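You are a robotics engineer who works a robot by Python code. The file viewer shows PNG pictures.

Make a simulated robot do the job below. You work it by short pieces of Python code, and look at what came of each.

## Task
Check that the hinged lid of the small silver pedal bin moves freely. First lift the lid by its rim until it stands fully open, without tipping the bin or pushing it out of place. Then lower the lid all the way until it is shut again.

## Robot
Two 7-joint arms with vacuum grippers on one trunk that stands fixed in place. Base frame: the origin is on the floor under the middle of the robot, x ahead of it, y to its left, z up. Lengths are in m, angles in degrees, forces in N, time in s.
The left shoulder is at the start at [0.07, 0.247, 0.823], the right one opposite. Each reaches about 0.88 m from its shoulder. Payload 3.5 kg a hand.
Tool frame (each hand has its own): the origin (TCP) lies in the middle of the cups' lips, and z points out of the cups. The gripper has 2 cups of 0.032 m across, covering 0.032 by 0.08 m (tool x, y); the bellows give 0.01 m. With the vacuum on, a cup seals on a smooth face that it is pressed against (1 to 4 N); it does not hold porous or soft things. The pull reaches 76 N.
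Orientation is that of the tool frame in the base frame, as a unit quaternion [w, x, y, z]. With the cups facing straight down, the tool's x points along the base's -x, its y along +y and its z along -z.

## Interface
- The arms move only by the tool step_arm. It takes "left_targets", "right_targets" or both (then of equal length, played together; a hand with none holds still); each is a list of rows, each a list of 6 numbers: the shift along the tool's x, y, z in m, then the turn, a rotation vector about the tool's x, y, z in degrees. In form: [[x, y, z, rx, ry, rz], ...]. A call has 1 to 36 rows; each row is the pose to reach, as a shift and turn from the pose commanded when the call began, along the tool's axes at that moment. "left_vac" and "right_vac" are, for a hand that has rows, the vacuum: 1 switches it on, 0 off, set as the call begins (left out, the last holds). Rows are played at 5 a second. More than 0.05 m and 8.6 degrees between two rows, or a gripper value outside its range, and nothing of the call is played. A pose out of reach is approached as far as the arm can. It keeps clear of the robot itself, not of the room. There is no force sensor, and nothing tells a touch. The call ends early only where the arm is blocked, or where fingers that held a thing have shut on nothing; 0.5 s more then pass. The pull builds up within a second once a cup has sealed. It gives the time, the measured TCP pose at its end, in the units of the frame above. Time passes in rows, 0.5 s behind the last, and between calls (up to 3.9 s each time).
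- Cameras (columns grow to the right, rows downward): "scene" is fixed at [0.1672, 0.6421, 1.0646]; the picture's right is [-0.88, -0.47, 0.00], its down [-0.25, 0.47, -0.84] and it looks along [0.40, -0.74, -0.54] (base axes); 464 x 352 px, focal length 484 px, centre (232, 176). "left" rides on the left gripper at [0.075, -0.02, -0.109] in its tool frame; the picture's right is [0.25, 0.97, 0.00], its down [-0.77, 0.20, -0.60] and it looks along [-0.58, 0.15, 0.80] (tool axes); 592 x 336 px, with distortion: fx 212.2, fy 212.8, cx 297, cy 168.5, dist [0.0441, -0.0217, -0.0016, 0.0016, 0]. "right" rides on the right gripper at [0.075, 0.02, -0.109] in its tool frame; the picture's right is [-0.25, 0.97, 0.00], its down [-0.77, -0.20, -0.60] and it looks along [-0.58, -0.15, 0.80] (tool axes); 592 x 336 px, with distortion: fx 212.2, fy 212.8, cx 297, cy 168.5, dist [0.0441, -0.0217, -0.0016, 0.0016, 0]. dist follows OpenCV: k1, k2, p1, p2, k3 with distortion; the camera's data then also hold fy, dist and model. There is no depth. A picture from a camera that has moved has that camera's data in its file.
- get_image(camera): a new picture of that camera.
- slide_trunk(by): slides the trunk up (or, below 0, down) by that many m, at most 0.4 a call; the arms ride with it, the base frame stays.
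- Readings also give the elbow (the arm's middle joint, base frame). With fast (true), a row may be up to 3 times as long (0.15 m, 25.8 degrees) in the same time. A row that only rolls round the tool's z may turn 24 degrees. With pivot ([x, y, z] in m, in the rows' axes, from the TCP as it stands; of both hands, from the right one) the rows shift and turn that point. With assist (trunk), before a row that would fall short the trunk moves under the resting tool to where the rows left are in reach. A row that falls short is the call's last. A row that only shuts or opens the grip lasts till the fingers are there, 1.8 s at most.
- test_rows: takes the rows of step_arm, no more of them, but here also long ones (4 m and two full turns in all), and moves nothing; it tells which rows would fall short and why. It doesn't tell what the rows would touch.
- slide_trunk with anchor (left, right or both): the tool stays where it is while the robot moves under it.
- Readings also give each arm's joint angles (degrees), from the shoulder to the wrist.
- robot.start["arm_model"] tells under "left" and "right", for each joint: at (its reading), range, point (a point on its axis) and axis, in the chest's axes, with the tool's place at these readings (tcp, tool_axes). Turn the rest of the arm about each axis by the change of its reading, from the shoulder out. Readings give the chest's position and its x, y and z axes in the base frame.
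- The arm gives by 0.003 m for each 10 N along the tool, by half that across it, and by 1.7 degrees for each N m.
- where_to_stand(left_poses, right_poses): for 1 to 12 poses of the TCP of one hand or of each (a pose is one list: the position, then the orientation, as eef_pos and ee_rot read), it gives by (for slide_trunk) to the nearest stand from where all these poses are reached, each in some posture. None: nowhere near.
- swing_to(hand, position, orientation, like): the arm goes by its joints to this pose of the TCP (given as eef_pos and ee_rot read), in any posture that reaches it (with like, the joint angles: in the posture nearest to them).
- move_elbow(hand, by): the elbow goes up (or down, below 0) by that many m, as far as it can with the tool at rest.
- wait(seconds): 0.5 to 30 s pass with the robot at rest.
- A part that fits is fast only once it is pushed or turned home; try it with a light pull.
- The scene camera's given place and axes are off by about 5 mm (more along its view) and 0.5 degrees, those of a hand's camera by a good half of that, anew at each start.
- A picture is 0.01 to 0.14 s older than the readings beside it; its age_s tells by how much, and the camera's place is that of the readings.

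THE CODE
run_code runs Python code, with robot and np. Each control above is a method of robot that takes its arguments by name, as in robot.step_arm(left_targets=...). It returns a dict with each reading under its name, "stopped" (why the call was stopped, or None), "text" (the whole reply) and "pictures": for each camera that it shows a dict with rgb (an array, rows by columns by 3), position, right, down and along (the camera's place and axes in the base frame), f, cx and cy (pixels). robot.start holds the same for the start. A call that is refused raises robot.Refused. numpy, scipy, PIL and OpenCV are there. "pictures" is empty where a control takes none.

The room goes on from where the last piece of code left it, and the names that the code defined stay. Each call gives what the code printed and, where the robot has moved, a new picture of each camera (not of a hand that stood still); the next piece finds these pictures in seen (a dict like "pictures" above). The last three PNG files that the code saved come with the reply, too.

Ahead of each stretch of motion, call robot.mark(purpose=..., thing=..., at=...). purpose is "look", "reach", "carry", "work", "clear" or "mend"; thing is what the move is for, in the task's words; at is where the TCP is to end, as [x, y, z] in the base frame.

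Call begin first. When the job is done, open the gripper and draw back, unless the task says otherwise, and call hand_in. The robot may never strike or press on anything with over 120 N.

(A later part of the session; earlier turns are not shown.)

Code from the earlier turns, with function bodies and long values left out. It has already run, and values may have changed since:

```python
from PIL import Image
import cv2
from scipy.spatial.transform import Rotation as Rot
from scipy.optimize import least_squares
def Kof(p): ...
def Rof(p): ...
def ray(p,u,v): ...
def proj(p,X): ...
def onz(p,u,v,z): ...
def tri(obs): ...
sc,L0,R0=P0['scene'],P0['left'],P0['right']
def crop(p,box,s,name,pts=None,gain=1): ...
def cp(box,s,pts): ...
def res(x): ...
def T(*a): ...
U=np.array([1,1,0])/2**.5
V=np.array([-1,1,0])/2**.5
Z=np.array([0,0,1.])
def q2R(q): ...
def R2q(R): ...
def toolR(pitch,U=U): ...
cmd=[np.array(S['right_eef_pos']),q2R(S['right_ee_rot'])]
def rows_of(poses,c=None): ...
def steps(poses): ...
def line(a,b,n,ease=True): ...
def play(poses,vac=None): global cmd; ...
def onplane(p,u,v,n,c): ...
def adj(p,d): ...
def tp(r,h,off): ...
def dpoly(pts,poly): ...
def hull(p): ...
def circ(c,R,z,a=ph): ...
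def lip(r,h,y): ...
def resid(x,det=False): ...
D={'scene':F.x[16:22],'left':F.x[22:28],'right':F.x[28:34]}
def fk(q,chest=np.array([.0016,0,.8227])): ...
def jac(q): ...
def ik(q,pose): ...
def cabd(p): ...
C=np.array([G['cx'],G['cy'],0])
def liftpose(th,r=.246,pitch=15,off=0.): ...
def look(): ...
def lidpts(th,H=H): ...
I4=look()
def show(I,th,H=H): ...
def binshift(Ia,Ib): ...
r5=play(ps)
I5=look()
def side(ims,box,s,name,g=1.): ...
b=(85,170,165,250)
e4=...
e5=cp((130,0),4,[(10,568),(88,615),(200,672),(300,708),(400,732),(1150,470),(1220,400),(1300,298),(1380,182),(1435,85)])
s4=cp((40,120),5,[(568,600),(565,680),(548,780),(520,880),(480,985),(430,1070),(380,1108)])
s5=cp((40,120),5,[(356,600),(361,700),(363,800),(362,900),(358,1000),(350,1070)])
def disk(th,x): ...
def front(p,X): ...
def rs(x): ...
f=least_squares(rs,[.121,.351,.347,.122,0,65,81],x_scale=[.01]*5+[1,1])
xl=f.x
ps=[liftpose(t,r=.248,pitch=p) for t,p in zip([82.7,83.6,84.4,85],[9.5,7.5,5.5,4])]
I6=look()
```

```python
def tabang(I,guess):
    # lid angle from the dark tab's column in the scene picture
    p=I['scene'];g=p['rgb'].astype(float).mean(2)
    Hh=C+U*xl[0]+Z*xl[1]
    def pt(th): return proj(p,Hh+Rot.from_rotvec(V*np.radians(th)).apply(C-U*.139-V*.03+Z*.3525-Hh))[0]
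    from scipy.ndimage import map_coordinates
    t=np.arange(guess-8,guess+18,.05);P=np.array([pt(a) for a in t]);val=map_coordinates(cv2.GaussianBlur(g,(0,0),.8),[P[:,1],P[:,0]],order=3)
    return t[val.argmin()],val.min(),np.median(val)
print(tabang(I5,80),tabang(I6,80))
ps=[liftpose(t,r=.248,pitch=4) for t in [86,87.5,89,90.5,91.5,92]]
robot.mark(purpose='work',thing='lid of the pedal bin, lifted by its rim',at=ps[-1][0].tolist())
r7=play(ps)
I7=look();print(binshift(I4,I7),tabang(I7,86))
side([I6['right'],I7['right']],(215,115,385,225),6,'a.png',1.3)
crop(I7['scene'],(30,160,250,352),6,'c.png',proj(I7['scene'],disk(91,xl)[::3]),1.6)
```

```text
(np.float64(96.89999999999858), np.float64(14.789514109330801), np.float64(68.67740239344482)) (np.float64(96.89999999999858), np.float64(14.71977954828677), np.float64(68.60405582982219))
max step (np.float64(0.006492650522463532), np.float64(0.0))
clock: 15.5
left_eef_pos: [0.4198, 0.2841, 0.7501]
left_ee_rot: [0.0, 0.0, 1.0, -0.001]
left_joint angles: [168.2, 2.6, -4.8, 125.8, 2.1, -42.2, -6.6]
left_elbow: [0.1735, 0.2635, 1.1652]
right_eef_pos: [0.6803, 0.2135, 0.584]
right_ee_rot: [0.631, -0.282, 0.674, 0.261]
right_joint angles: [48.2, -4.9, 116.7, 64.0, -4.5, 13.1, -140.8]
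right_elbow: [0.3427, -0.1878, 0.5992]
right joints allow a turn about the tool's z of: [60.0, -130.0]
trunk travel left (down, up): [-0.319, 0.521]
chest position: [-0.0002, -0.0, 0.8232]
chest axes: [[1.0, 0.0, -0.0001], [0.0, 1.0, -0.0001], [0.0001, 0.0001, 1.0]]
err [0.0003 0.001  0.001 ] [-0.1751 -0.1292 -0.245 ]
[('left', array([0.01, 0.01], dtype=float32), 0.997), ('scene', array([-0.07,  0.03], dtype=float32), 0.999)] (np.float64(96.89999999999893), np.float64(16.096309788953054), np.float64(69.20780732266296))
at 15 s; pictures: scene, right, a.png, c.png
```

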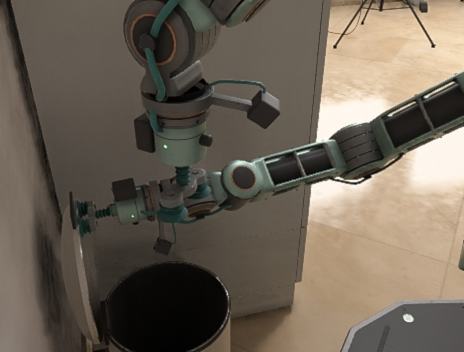

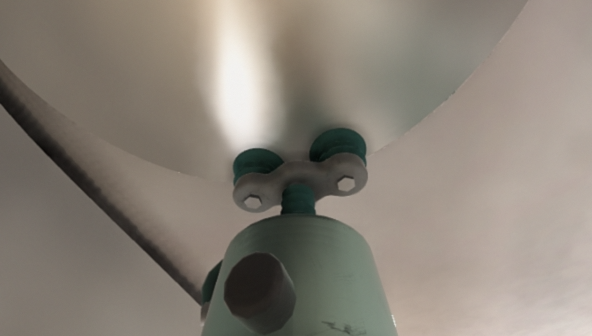

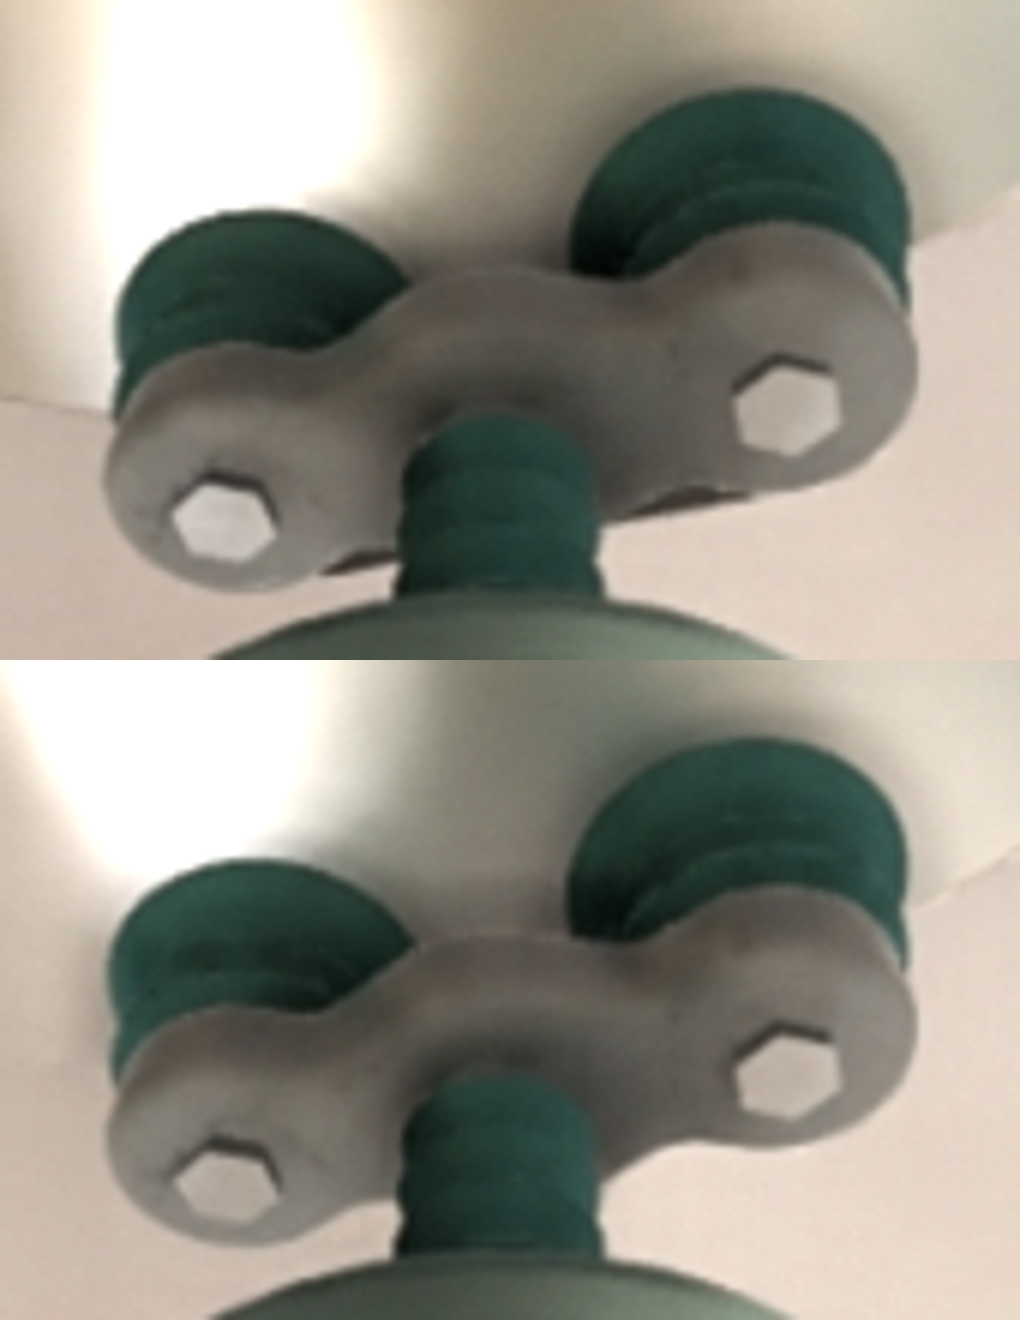

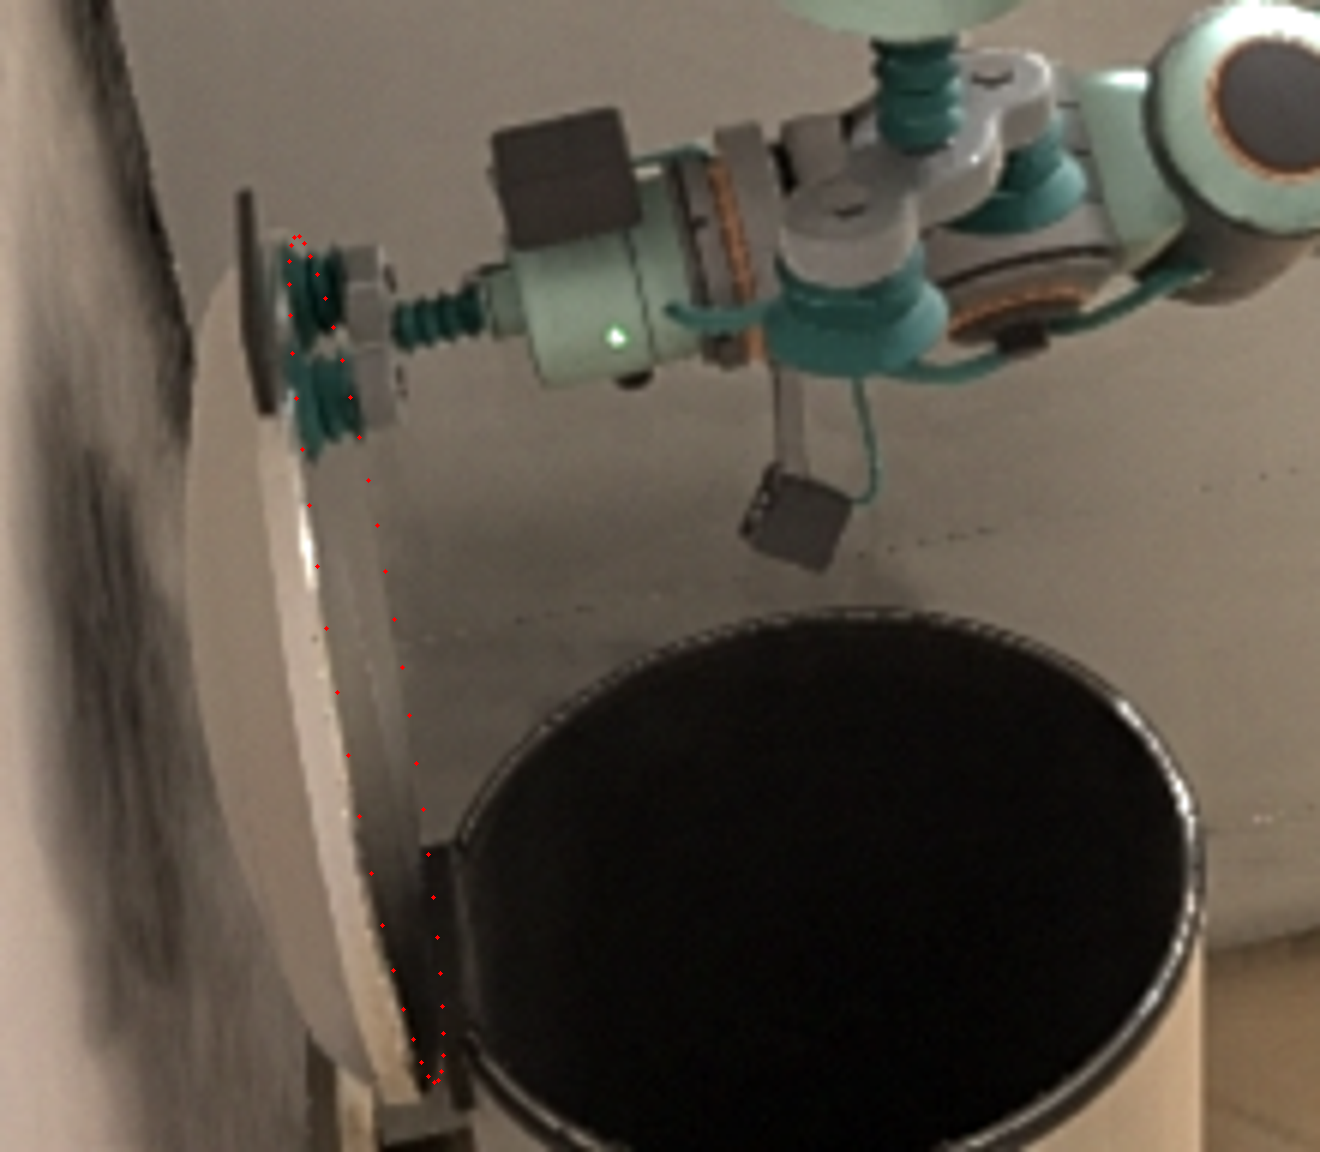

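```python
for p,u,v in[(I7['scene'],10,0),(I7['scene'],56,188),(adj(L0,D['left']),388/3,1005/3),(adj(R0,D['right']),1590/3,1005/3)]:
    X=onplane(p,u,v,np.array([1,-1,0.]),.772);print(X,'wall behind hinge',(X-C)@U-xl[0])
ps=[liftpose(t,r=.248,pitch=p) for t,p in [(93,4.3),(94.2,4.7),(95.2,5),(95.7,5)]]
robot.mark(purpose='work',thing='lid of the pedal bin, lifted by its rim',at=ps[-1][0].tolist())
r8=play(ps)
I8=look();print(binshift(I4,I8))
side([I7['right'],I8['right']],(215,115,385,225),6,'a.png',1.3)
crop(I8['scene'],(20,160,240,352),6,'c.png',proj(I8['scene'],disk(95,xl)[::3]),1.6)
```

```text
[0.8693 0.0973 0.8787] wall behind hinge 0.05509607702905703
[0.8676 0.0956 0.5115] wall behind hinge 0.052751396213026464
[0.8681 0.0961 0.7328] wall behind hinge 0.05350347484964996
[0.8595 0.0875 0.7903] wall behind hinge 0.04129064291991244
max step (np.float64(0.005082505227741664), np.float64(0.40000000000000113))
clock: 16.7
left_eef_pos: [0.4197, 0.2841, 0.7502]
left_ee_rot: [0.0, 0.0, 1.0, -0.001]
left_joint angles: [168.2, 2.6, -4.8, 125.8, 2.1, -42.2, -6.6]
left_elbow: [0.1735, 0.2635, 1.1652]
right_eef_pos: [0.6908, 0.2239, 0.5827]
right_ee_rot: [0.625, -0.285, 0.68, 0.256]
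right_joint angles: [50.3, -7.5, 116.5, 58.7, -3.7, 11.9, -139.7]
right_elbow: [0.3487, -0.1743, 0.6093]
right joints allow a turn about the tool's z of: [50.0, -130.0]
trunk travel left (down, up): [-0.319, 0.521]
chest position: [-0.0002, -0.0, 0.8232]
chest axes: [[1.0, 0.0, -0.0001], [0.0, 1.0, -0.0001], [0.0001, 0.0001, 1.0]]
err [-0.0003  0.0003  0.0007] [-0.0134  0.0188 -0.4666]
[('left', array([0.03, 0.06], dtype=float32), 0.996), ('scene', array([-0.07,  0.06], dtype=float32), 0.998)]
at 17 s; pictures: scene, right, a.png, c.png
```

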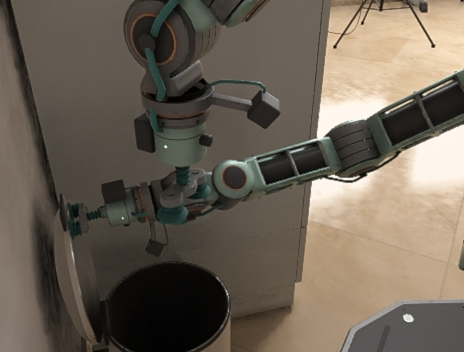

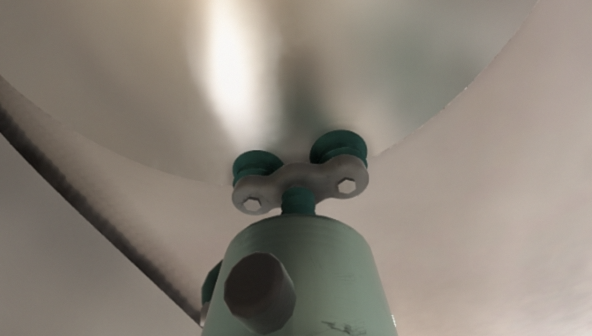

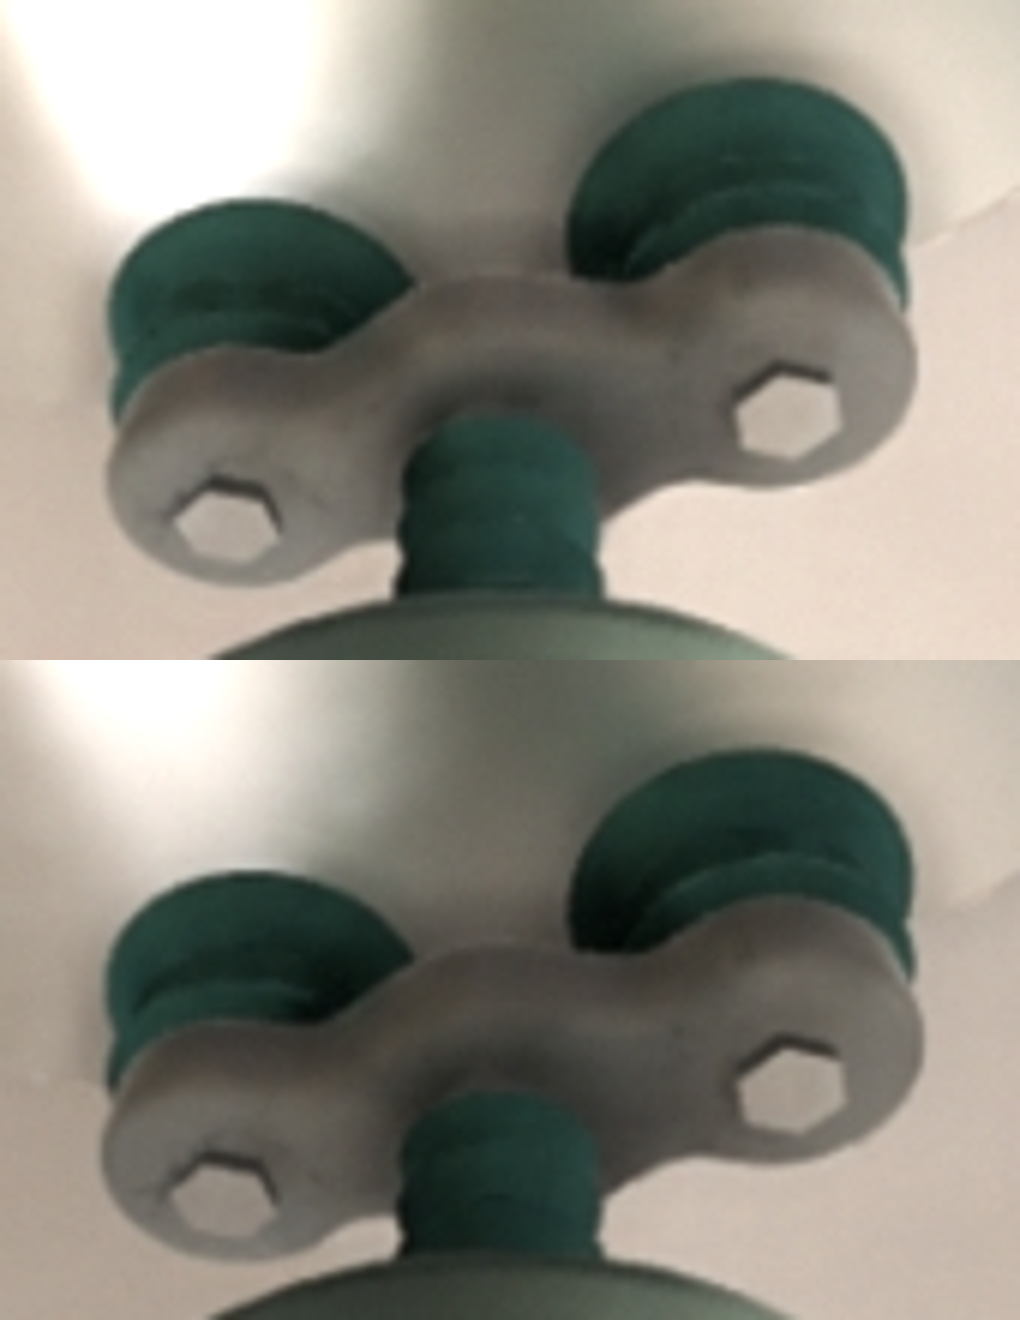

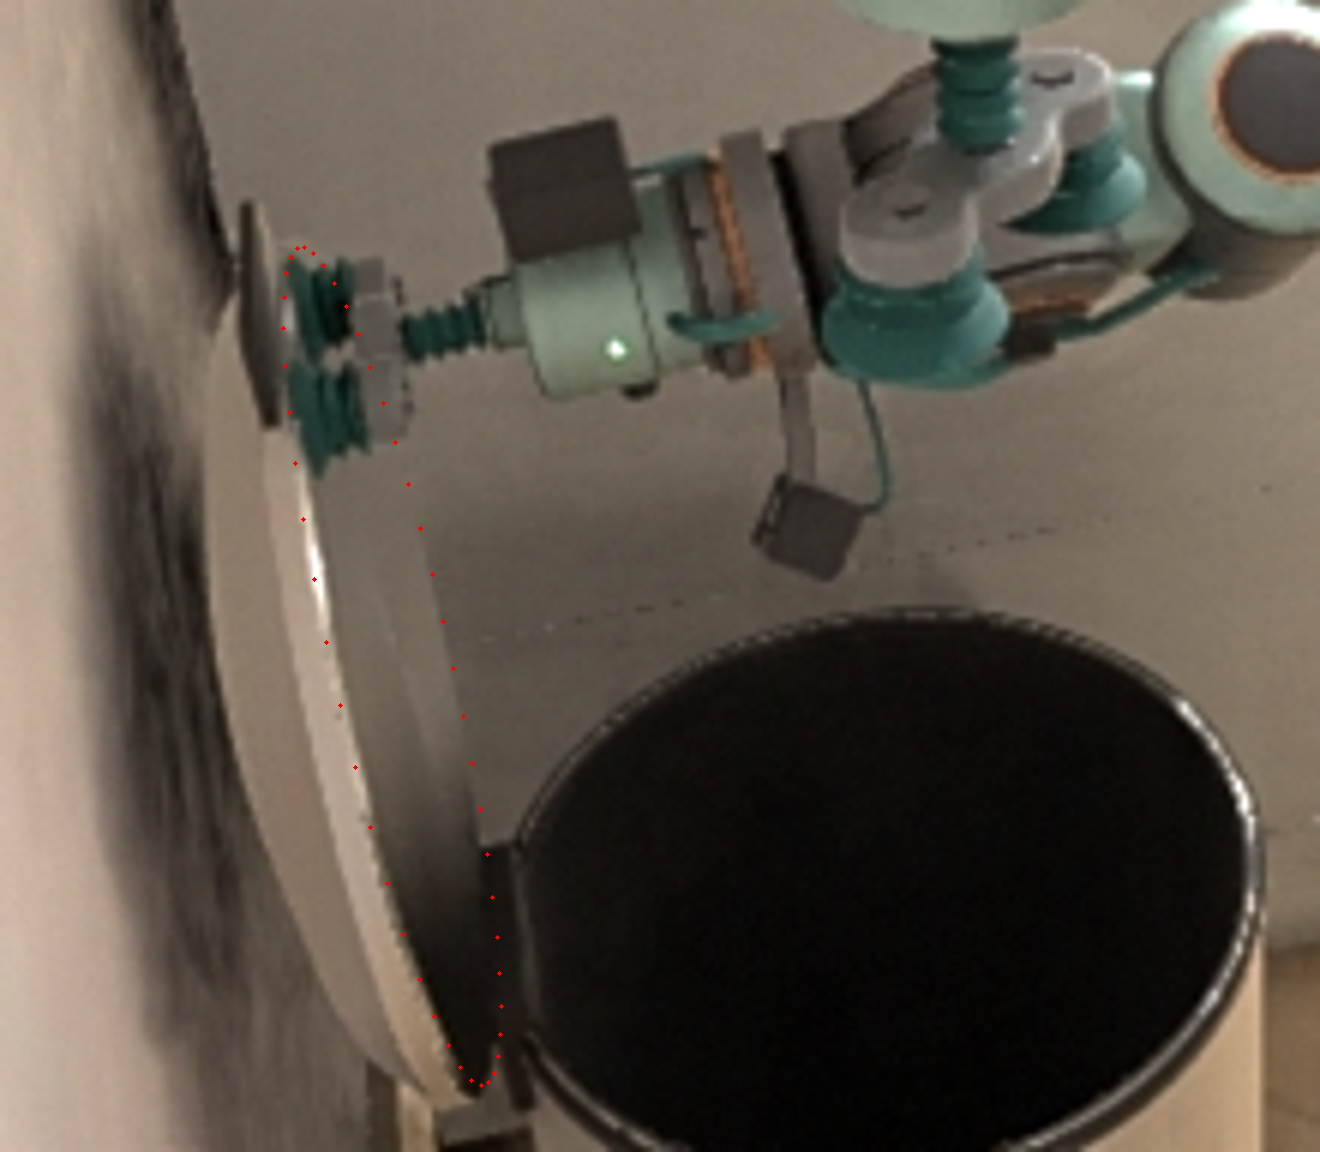

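```python
Hh=C+U*xl[0]+Z*xl[1]
def en(th):
    t=np.radians(th);return -U*np.cos(t)+Z*np.sin(t),U*np.sin(t)+Z*np.cos(t)
e,n=en(94.6);r_now=(cmd[0]-Hh)@e;n_now=(cmd[0]-Hh)@n;print(r_now,n_now)
def lp(th,r,off,pitch):
    e,n=en(th);return (Hh+e*r+n*off,toolR(pitch))
ps=[lp(94.6,r_now,n_now-.005,5),lp(94.6,r_now-.005,n_now-.010,4.8),lp(94.6,r_now-.012,n_now-.011,4.6),lp(94.6,.217,n_now-.010,4.6)]
robot.mark(purpose='clear',thing='lid of the pedal bin, standing fully open',at=ps[-1][0].tolist())
r9=play(ps)
I9=look();print(binshift(I4,I9))
side([I8['scene'],I9['scene']],(45,180,165,260),9,'b.png',2.)
crop(I9['scene'],(20,160,240,352),6,'c.png',proj(I9['scene'],disk(94.6,xl)[::3]),1.6)
```

```text
0.2330919701431326 -0.00024839124751551583
max step (np.float64(0.007071067811865546), np.float64(0.20000000000001514))
clock: 17.8
left_eef_pos: [0.4198, 0.2841, 0.7501]
left_ee_rot: [0.0, 0.0, 1.0, -0.001]
left_joint angles: [168.2, 2.6, -4.8, 125.8, 2.1, -42.2, -6.6]
left_elbow: [0.1735, 0.2635, 1.1652]
right_eef_pos: [0.6826, 0.2162, 0.5672]
right_ee_rot: [0.627, -0.282, 0.678, 0.26]
right_joint angles: [48.5, -6.0, 115.1, 60.2, -5.6, 10.8, -139.7]
right_elbow: [0.3445, -0.1848, 0.599]
right joints allow a turn about the tool's z of: [60.0, -130.0]
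trunk travel left (down, up): [-0.319, 0.521]
chest position: [-0.0002, -0.0, 0.8233]
chest axes: [[1.0, 0.0, -0.0002], [0.0, 1.0, -0.0001], [0.0002, 0.0001, 1.0]]
err [-0.0005  0.0006  0.0004] [-0.1059 -0.0986 -0.0698]
[('left', array([0.04, 0.06], dtype=float32), 0.997), ('scene', array([-0.08,  0.03], dtype=float32), 0.999)]
at 18 s; pictures: scene, right, b.png, c.png
```

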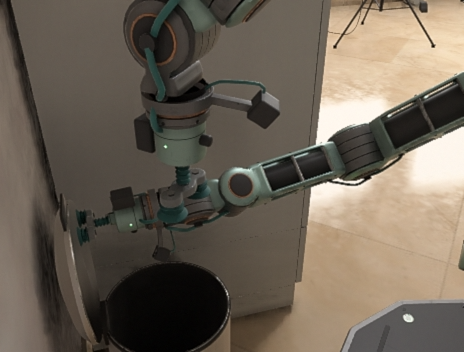

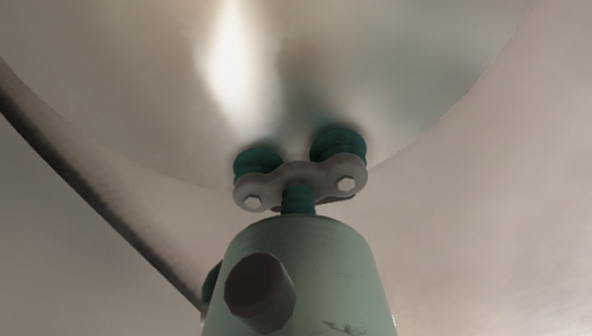

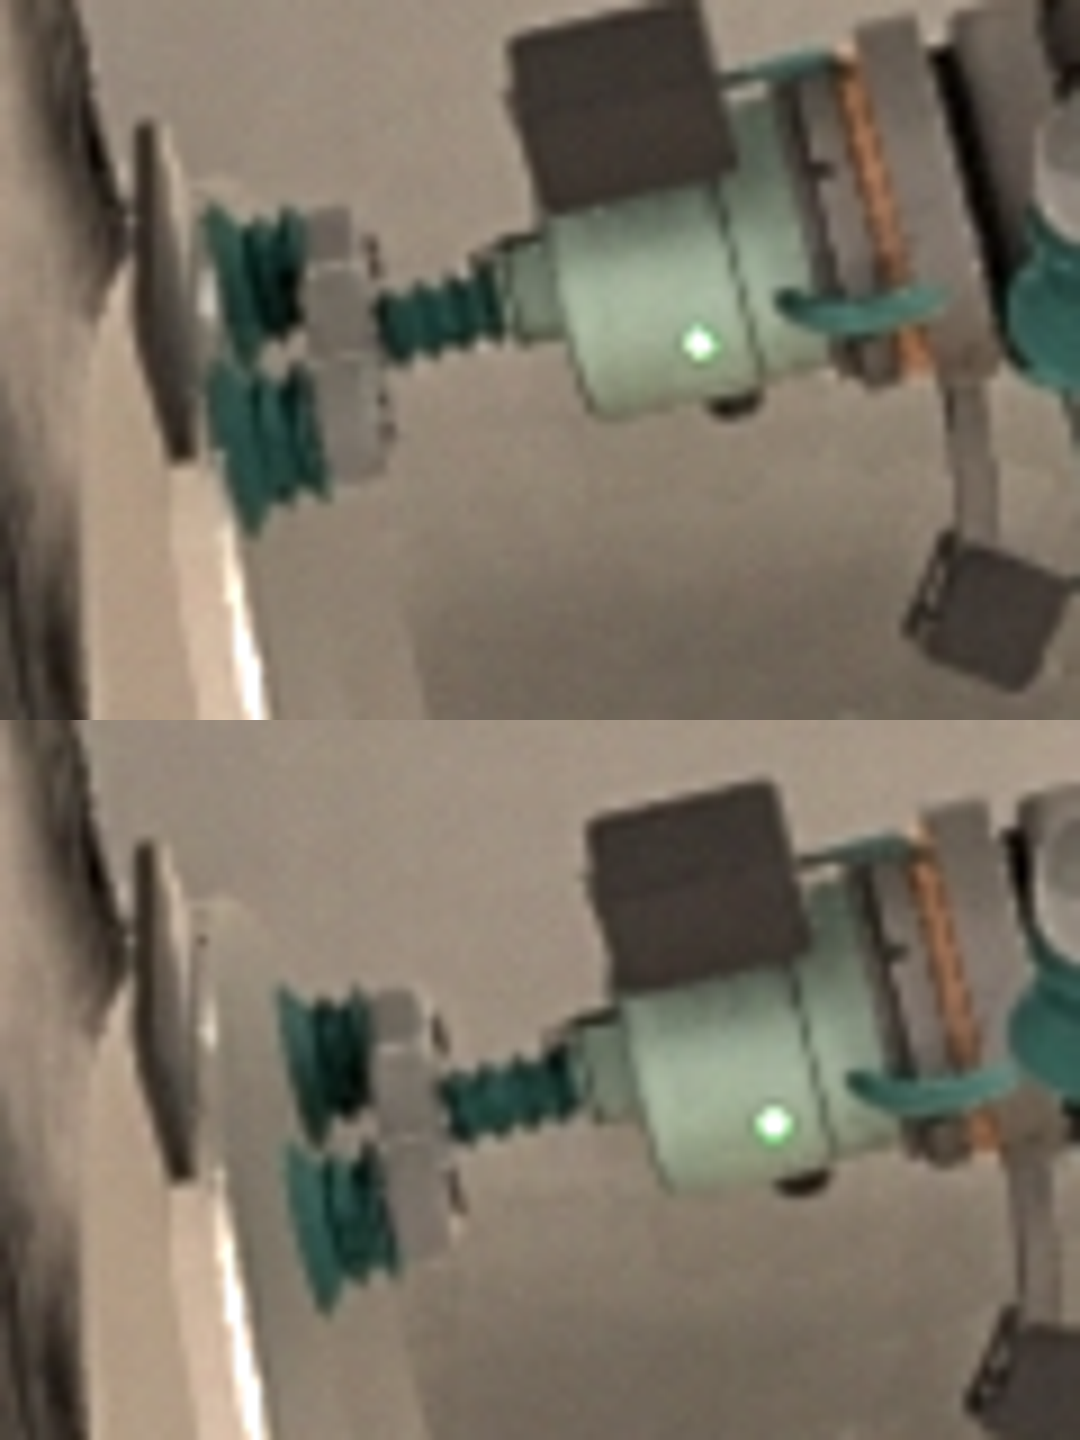

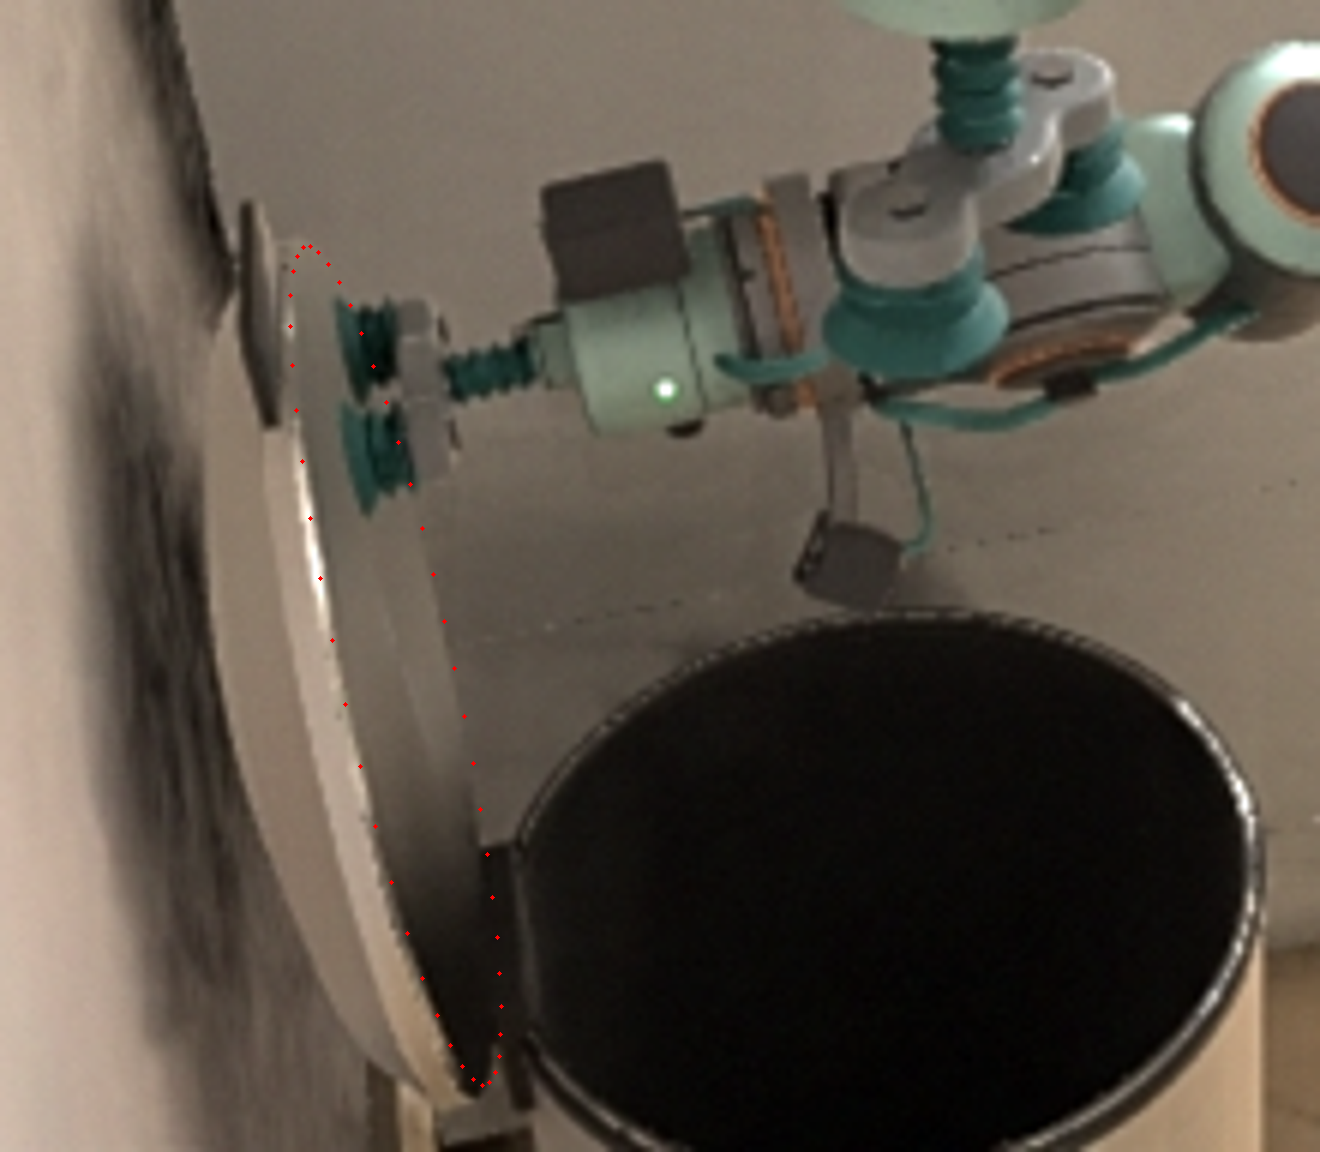

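```python
grip=[lp(94.6,.217,o,4.6) for o in(-.006,-.003,-.001,.0005)]
pull=[lp(t,.217,-.0005,(t-90)-0.15*(t-94.6)) for t in np.linspace(94.6,60,8)]
print(robot.test_rows(right_targets=rows_of(grip+pull))['text'])
qq=np.array(r9['right_joint angles'])
for P in pull: qq=ik(qq,P);pp=fk(qq)[2];print(np.round(qq),round(cabd(pp[3]),3),[(round(float((x-C)@U),3),round(float(x[2]),3)) for x in pp[4:6]])
robot.wait(seconds=1.0)
robot.mark(purpose='reach',thing='lid of the pedal bin, just inside its rim',at=grip[-1][0].tolist())
r10=play(grip,vac=1)
I10=look();print(binshift(I9,I10))
side([I9['right'],I10['right']],(215,115,385,225),6,'a.png',1.3)
side([I9['scene'],I10['scene']],(45,180,165,260),9,'b.png',2.)
```

```text
every row is in reach
[  49.   -8.  115.   57.   -6.   10. -139.] 0.18 [(-0.126, 0.577), (-0.049, 0.581)]
[  46.   -5.  114.   62.  -10.    7. -141.] 0.175 [(-0.145, 0.561), (-0.068, 0.568)]
[  44.   -3.  114.   65.  -13.    4. -143.] 0.174 [(-0.163, 0.544), (-0.086, 0.553)]
[  41.   -1.  113.   67.  -17.   -0. -144.] 0.177 [(-0.18, 0.526), (-0.103, 0.537)]
[  38.    0.  113.   69.  -21.   -5. -145.] 0.182 [(-0.196, 0.508), (-0.119, 0.519)]
[  36.    1.  113.   69.  -24.  -11. -146.] 0.19 [(-0.21, 0.489), (-0.134, 0.5)]
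[  34.    2.  113.   68.  -27.  -17. -146.] 0.199 [(-0.223, 0.47), (-0.146, 0.479)]
[  31.    2.  113.   66.  -30.  -23. -146.] 0.21 [(-0.233, 0.451), (-0.158, 0.458)]
max step (np.float64(0.004248391247515514), np.float64(0.0))
clock: 19.6
left_eef_pos: [0.42, 0.2831, 0.7511]
left_ee_rot: [0.0, 0.0, 1.0, -0.001]
left_joint angles: [168.3, 2.6, -4.8, 125.8, 2.1, -42.3, -6.6]
left_elbow: [0.1735, 0.2635, 1.1652]
right_eef_pos: [0.6867, 0.2224, 0.566]
right_ee_rot: [0.628, -0.281, 0.677, 0.26]
right_joint angles: [48.7, -7.8, 116.5, 57.1, -5.2, 9.3, -140.9]
right_elbow: [0.3433, -0.17, 0.603]
right joints allow a turn about the tool's z of: [50.0, -130.0]
trunk travel left (down, up): [-0.319, 0.521]
chest position: [-0.0003, -0.0011, 0.8224]
chest axes: [[1.0, -0.0003, 0.0004], [0.0003, 1.0, 0.0006], [-0.0004, -0.0006, 1.0]]
err [-0.004  -0.0008  0.0001] [-0.0317 -0.2781 -0.054 ]
[('left', array([0.22, 0.12], dtype=float32), 0.998), ('scene', array([-0.01,  0.01], dtype=float32), 1.0)]
at 20 s; pictures: scene, right, a.png, b.png
```

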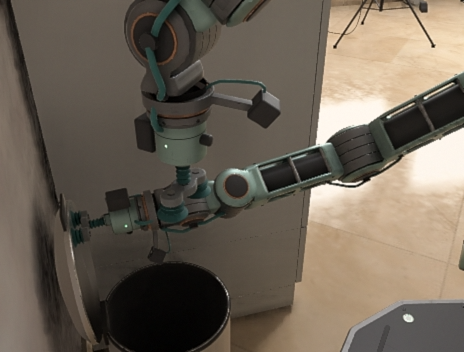

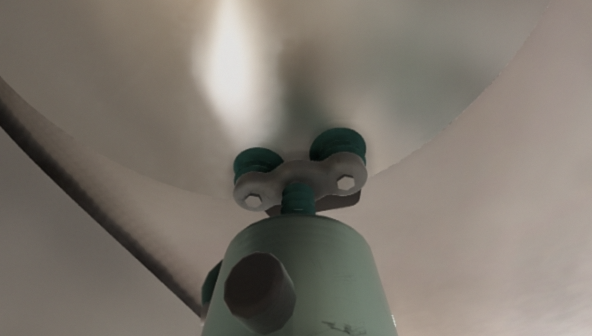

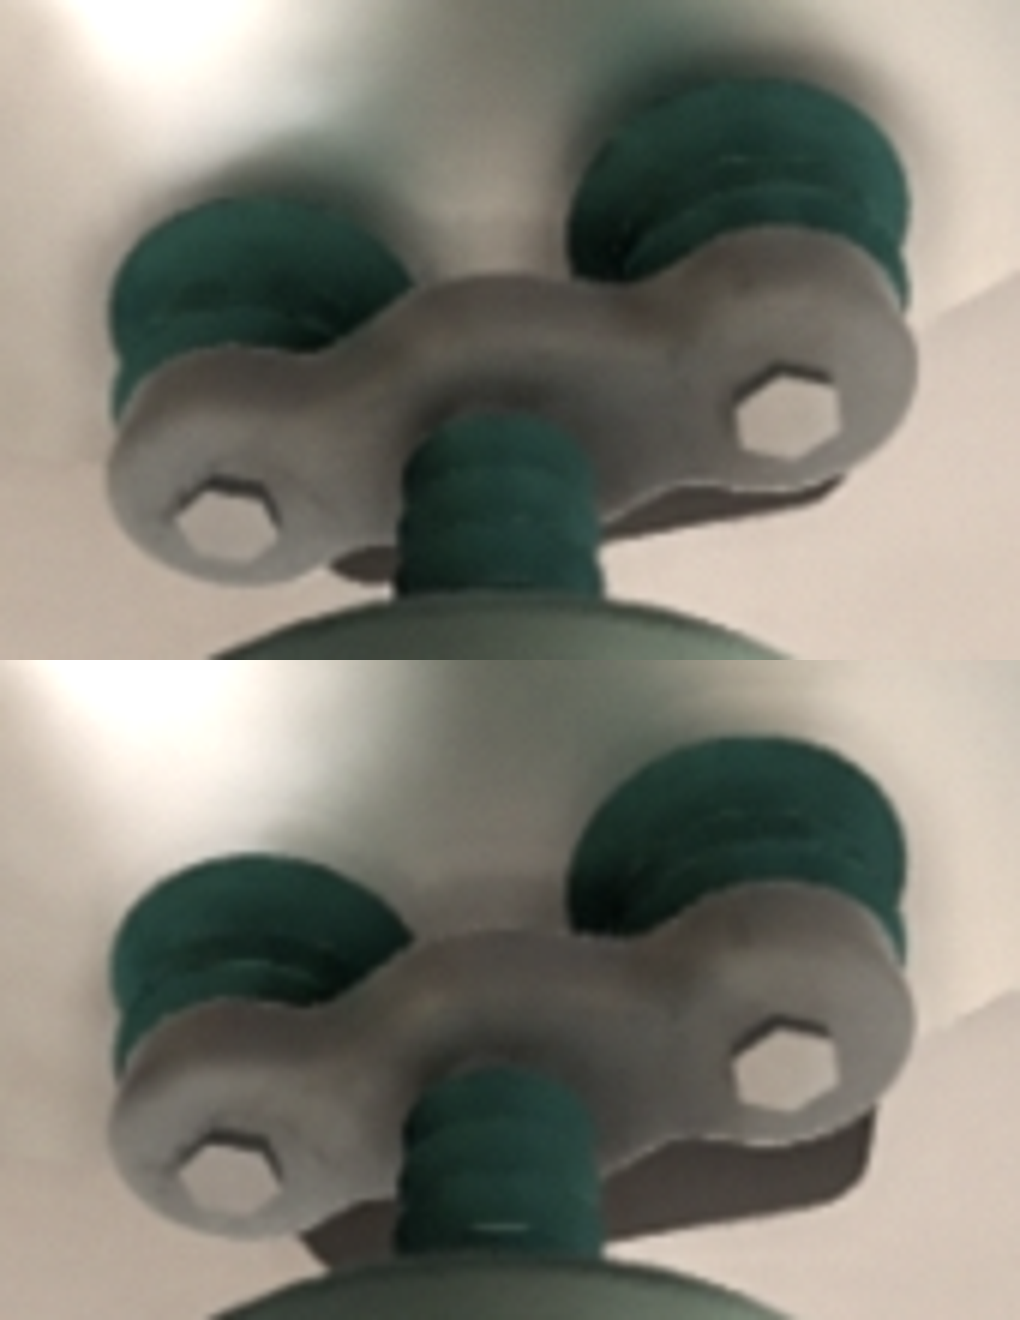

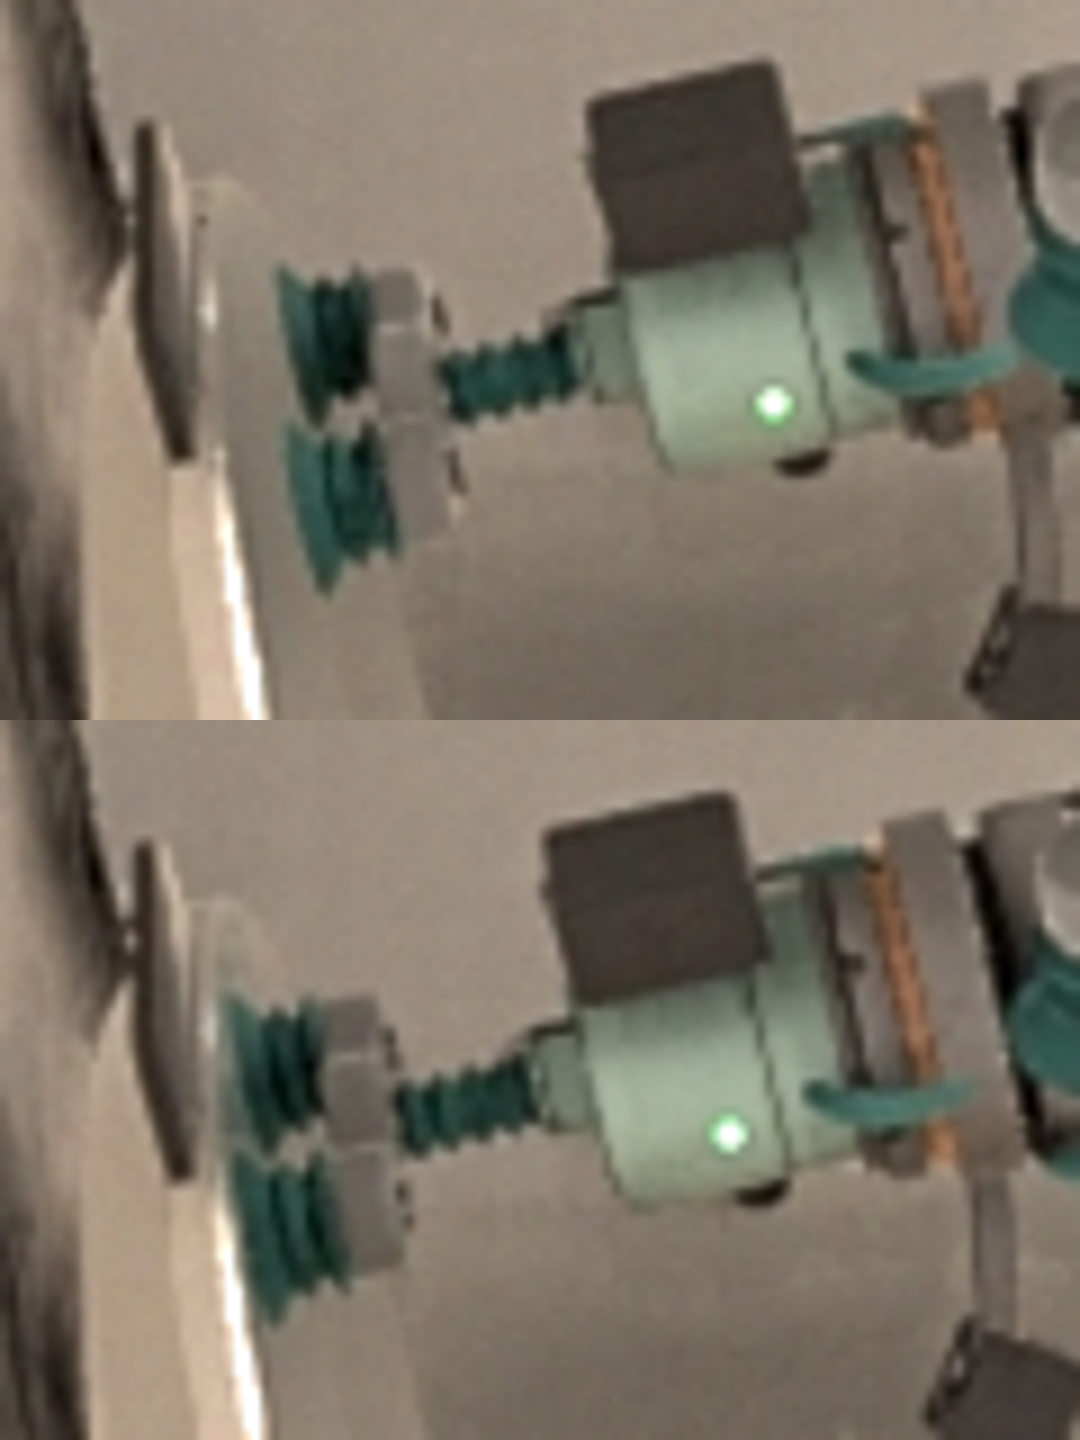

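```python
g=robot.get_image(camera='right');print(g['text']);print(g['pictures']['right']['position'],I10['right']['position'])
I11=look();print(binshift(I9,I11),I11['right']['position'])
side([I10['right'],I11['right']],(215,115,385,225),6,'a.png',1.3)
side([I10['scene'],I11['scene']],(45,180,165,260),9,'b.png',2.)
```

```text
taken
[0.5942 0.155  0.4998] [0.5992 0.1583 0.5025]
[('left', array([0.19, 0.12], dtype=float32), 0.998), ('scene', array([-0.01,  0.  ], dtype=float32), 1.0)] [0.5992 0.1583 0.5025]
at 20 s; pictures: a.png, b.png
```

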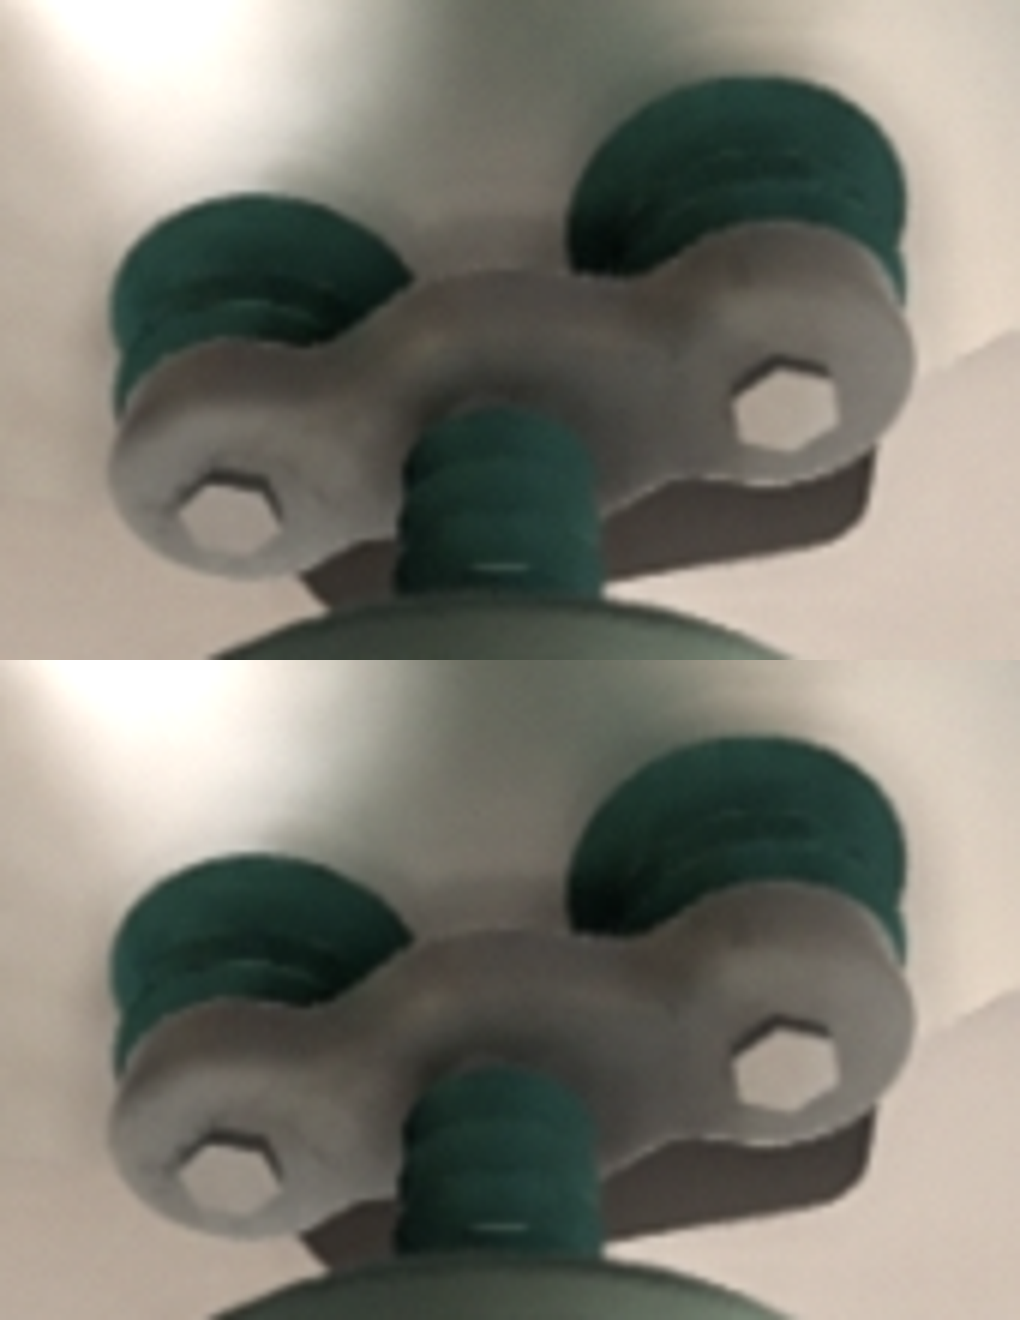

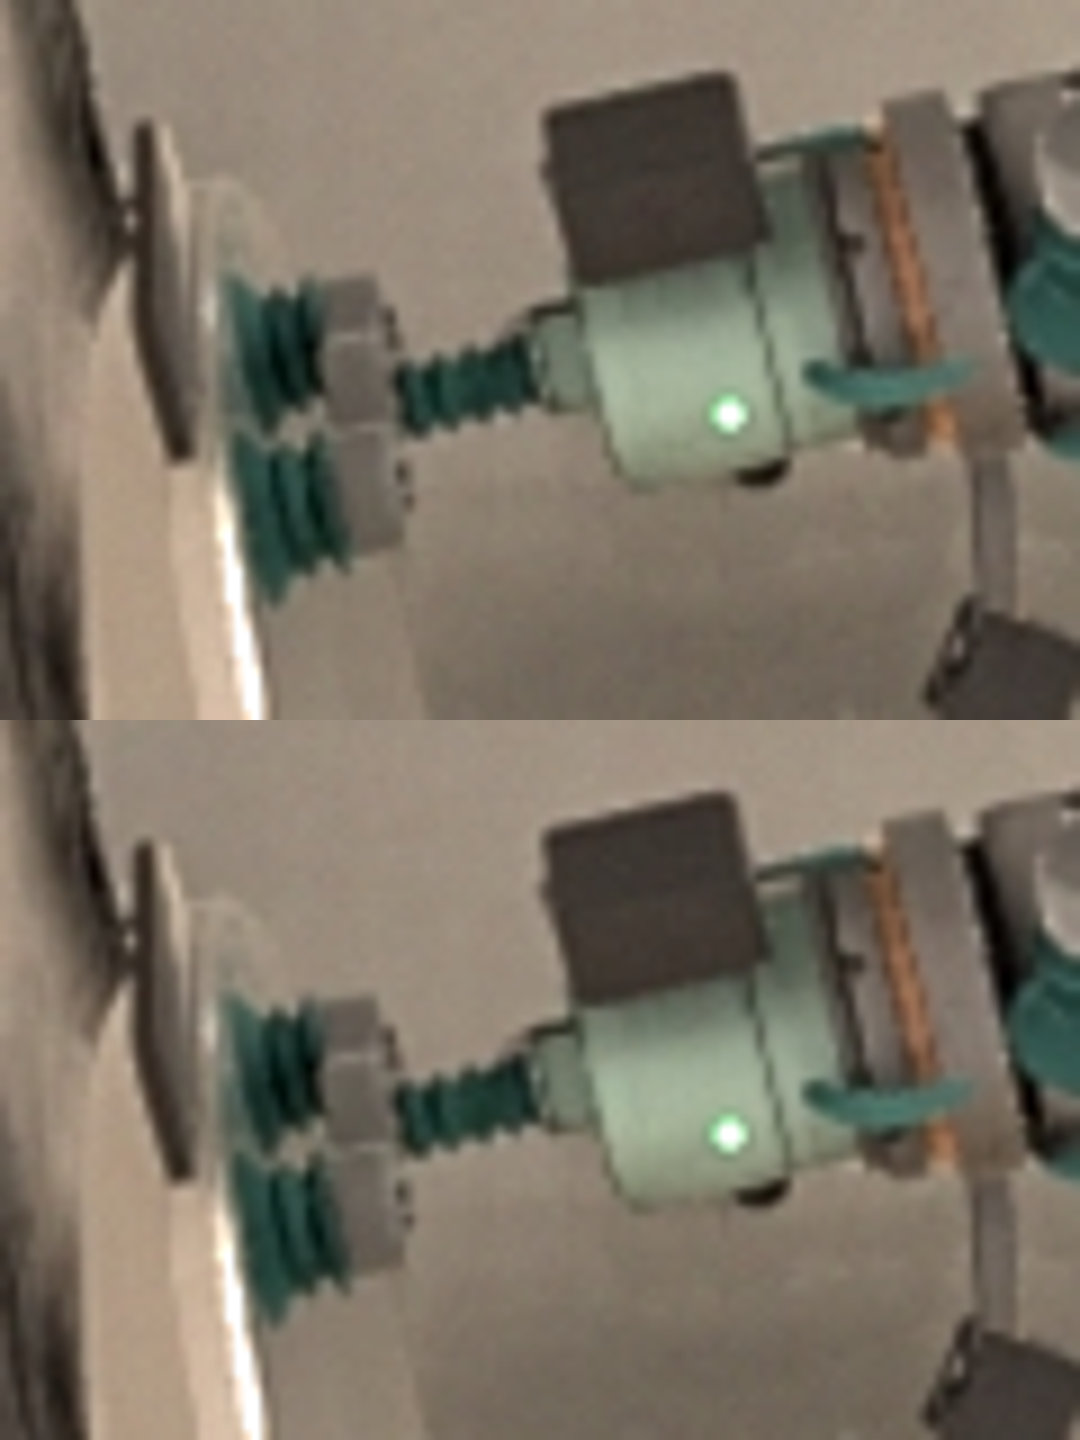

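```python
r11=robot.wait(seconds=0.7);print(r11['text']);print(np.array(r11['right_eef_pos'])-cmd[0])
I11=look();print(binshift(I9,I11))
side([I9['right'],I11['right']],(215,115,385,225),6,'a.png',1.3)
side([I10['scene'],I11['scene']],(45,180,165,260),9,'b.png',2.)
```

```text
clock: 20.3
left_eef_pos: [0.42, 0.2833, 0.751]
left_ee_rot: [0.0, 0.0, 1.0, -0.001]
left_joint angles: [168.3, 2.6, -4.8, 125.8, 2.1, -42.3, -6.6]
left_elbow: [0.1735, 0.2635, 1.1652]
right_eef_pos: [0.687, 0.2229, 0.5659]
right_ee_rot: [0.628, -0.283, 0.676, 0.262]
right_joint angles: [48.9, -7.8, 116.5, 56.9, -4.8, 8.9, -140.7]
right_elbow: [0.341, -0.1725, 0.6032]
trunk travel left (down, up): [-0.319, 0.521]
chest position: [-0.0002, -0.0011, 0.8224]
chest axes: [[1.0, -0.0002, 0.0002], [0.0002, 1.0, 0.0006], [-0.0002, -0.0006, 1.0]]
[-0.0037 -0.0003 -0.    ]
[('left', array([-0.15,  0.34], dtype=float32), 0.997), ('scene', array([-0.27, -0.28], dtype=float32), 0.995)]
at 20 s; pictures: scene, a.png, b.png
```

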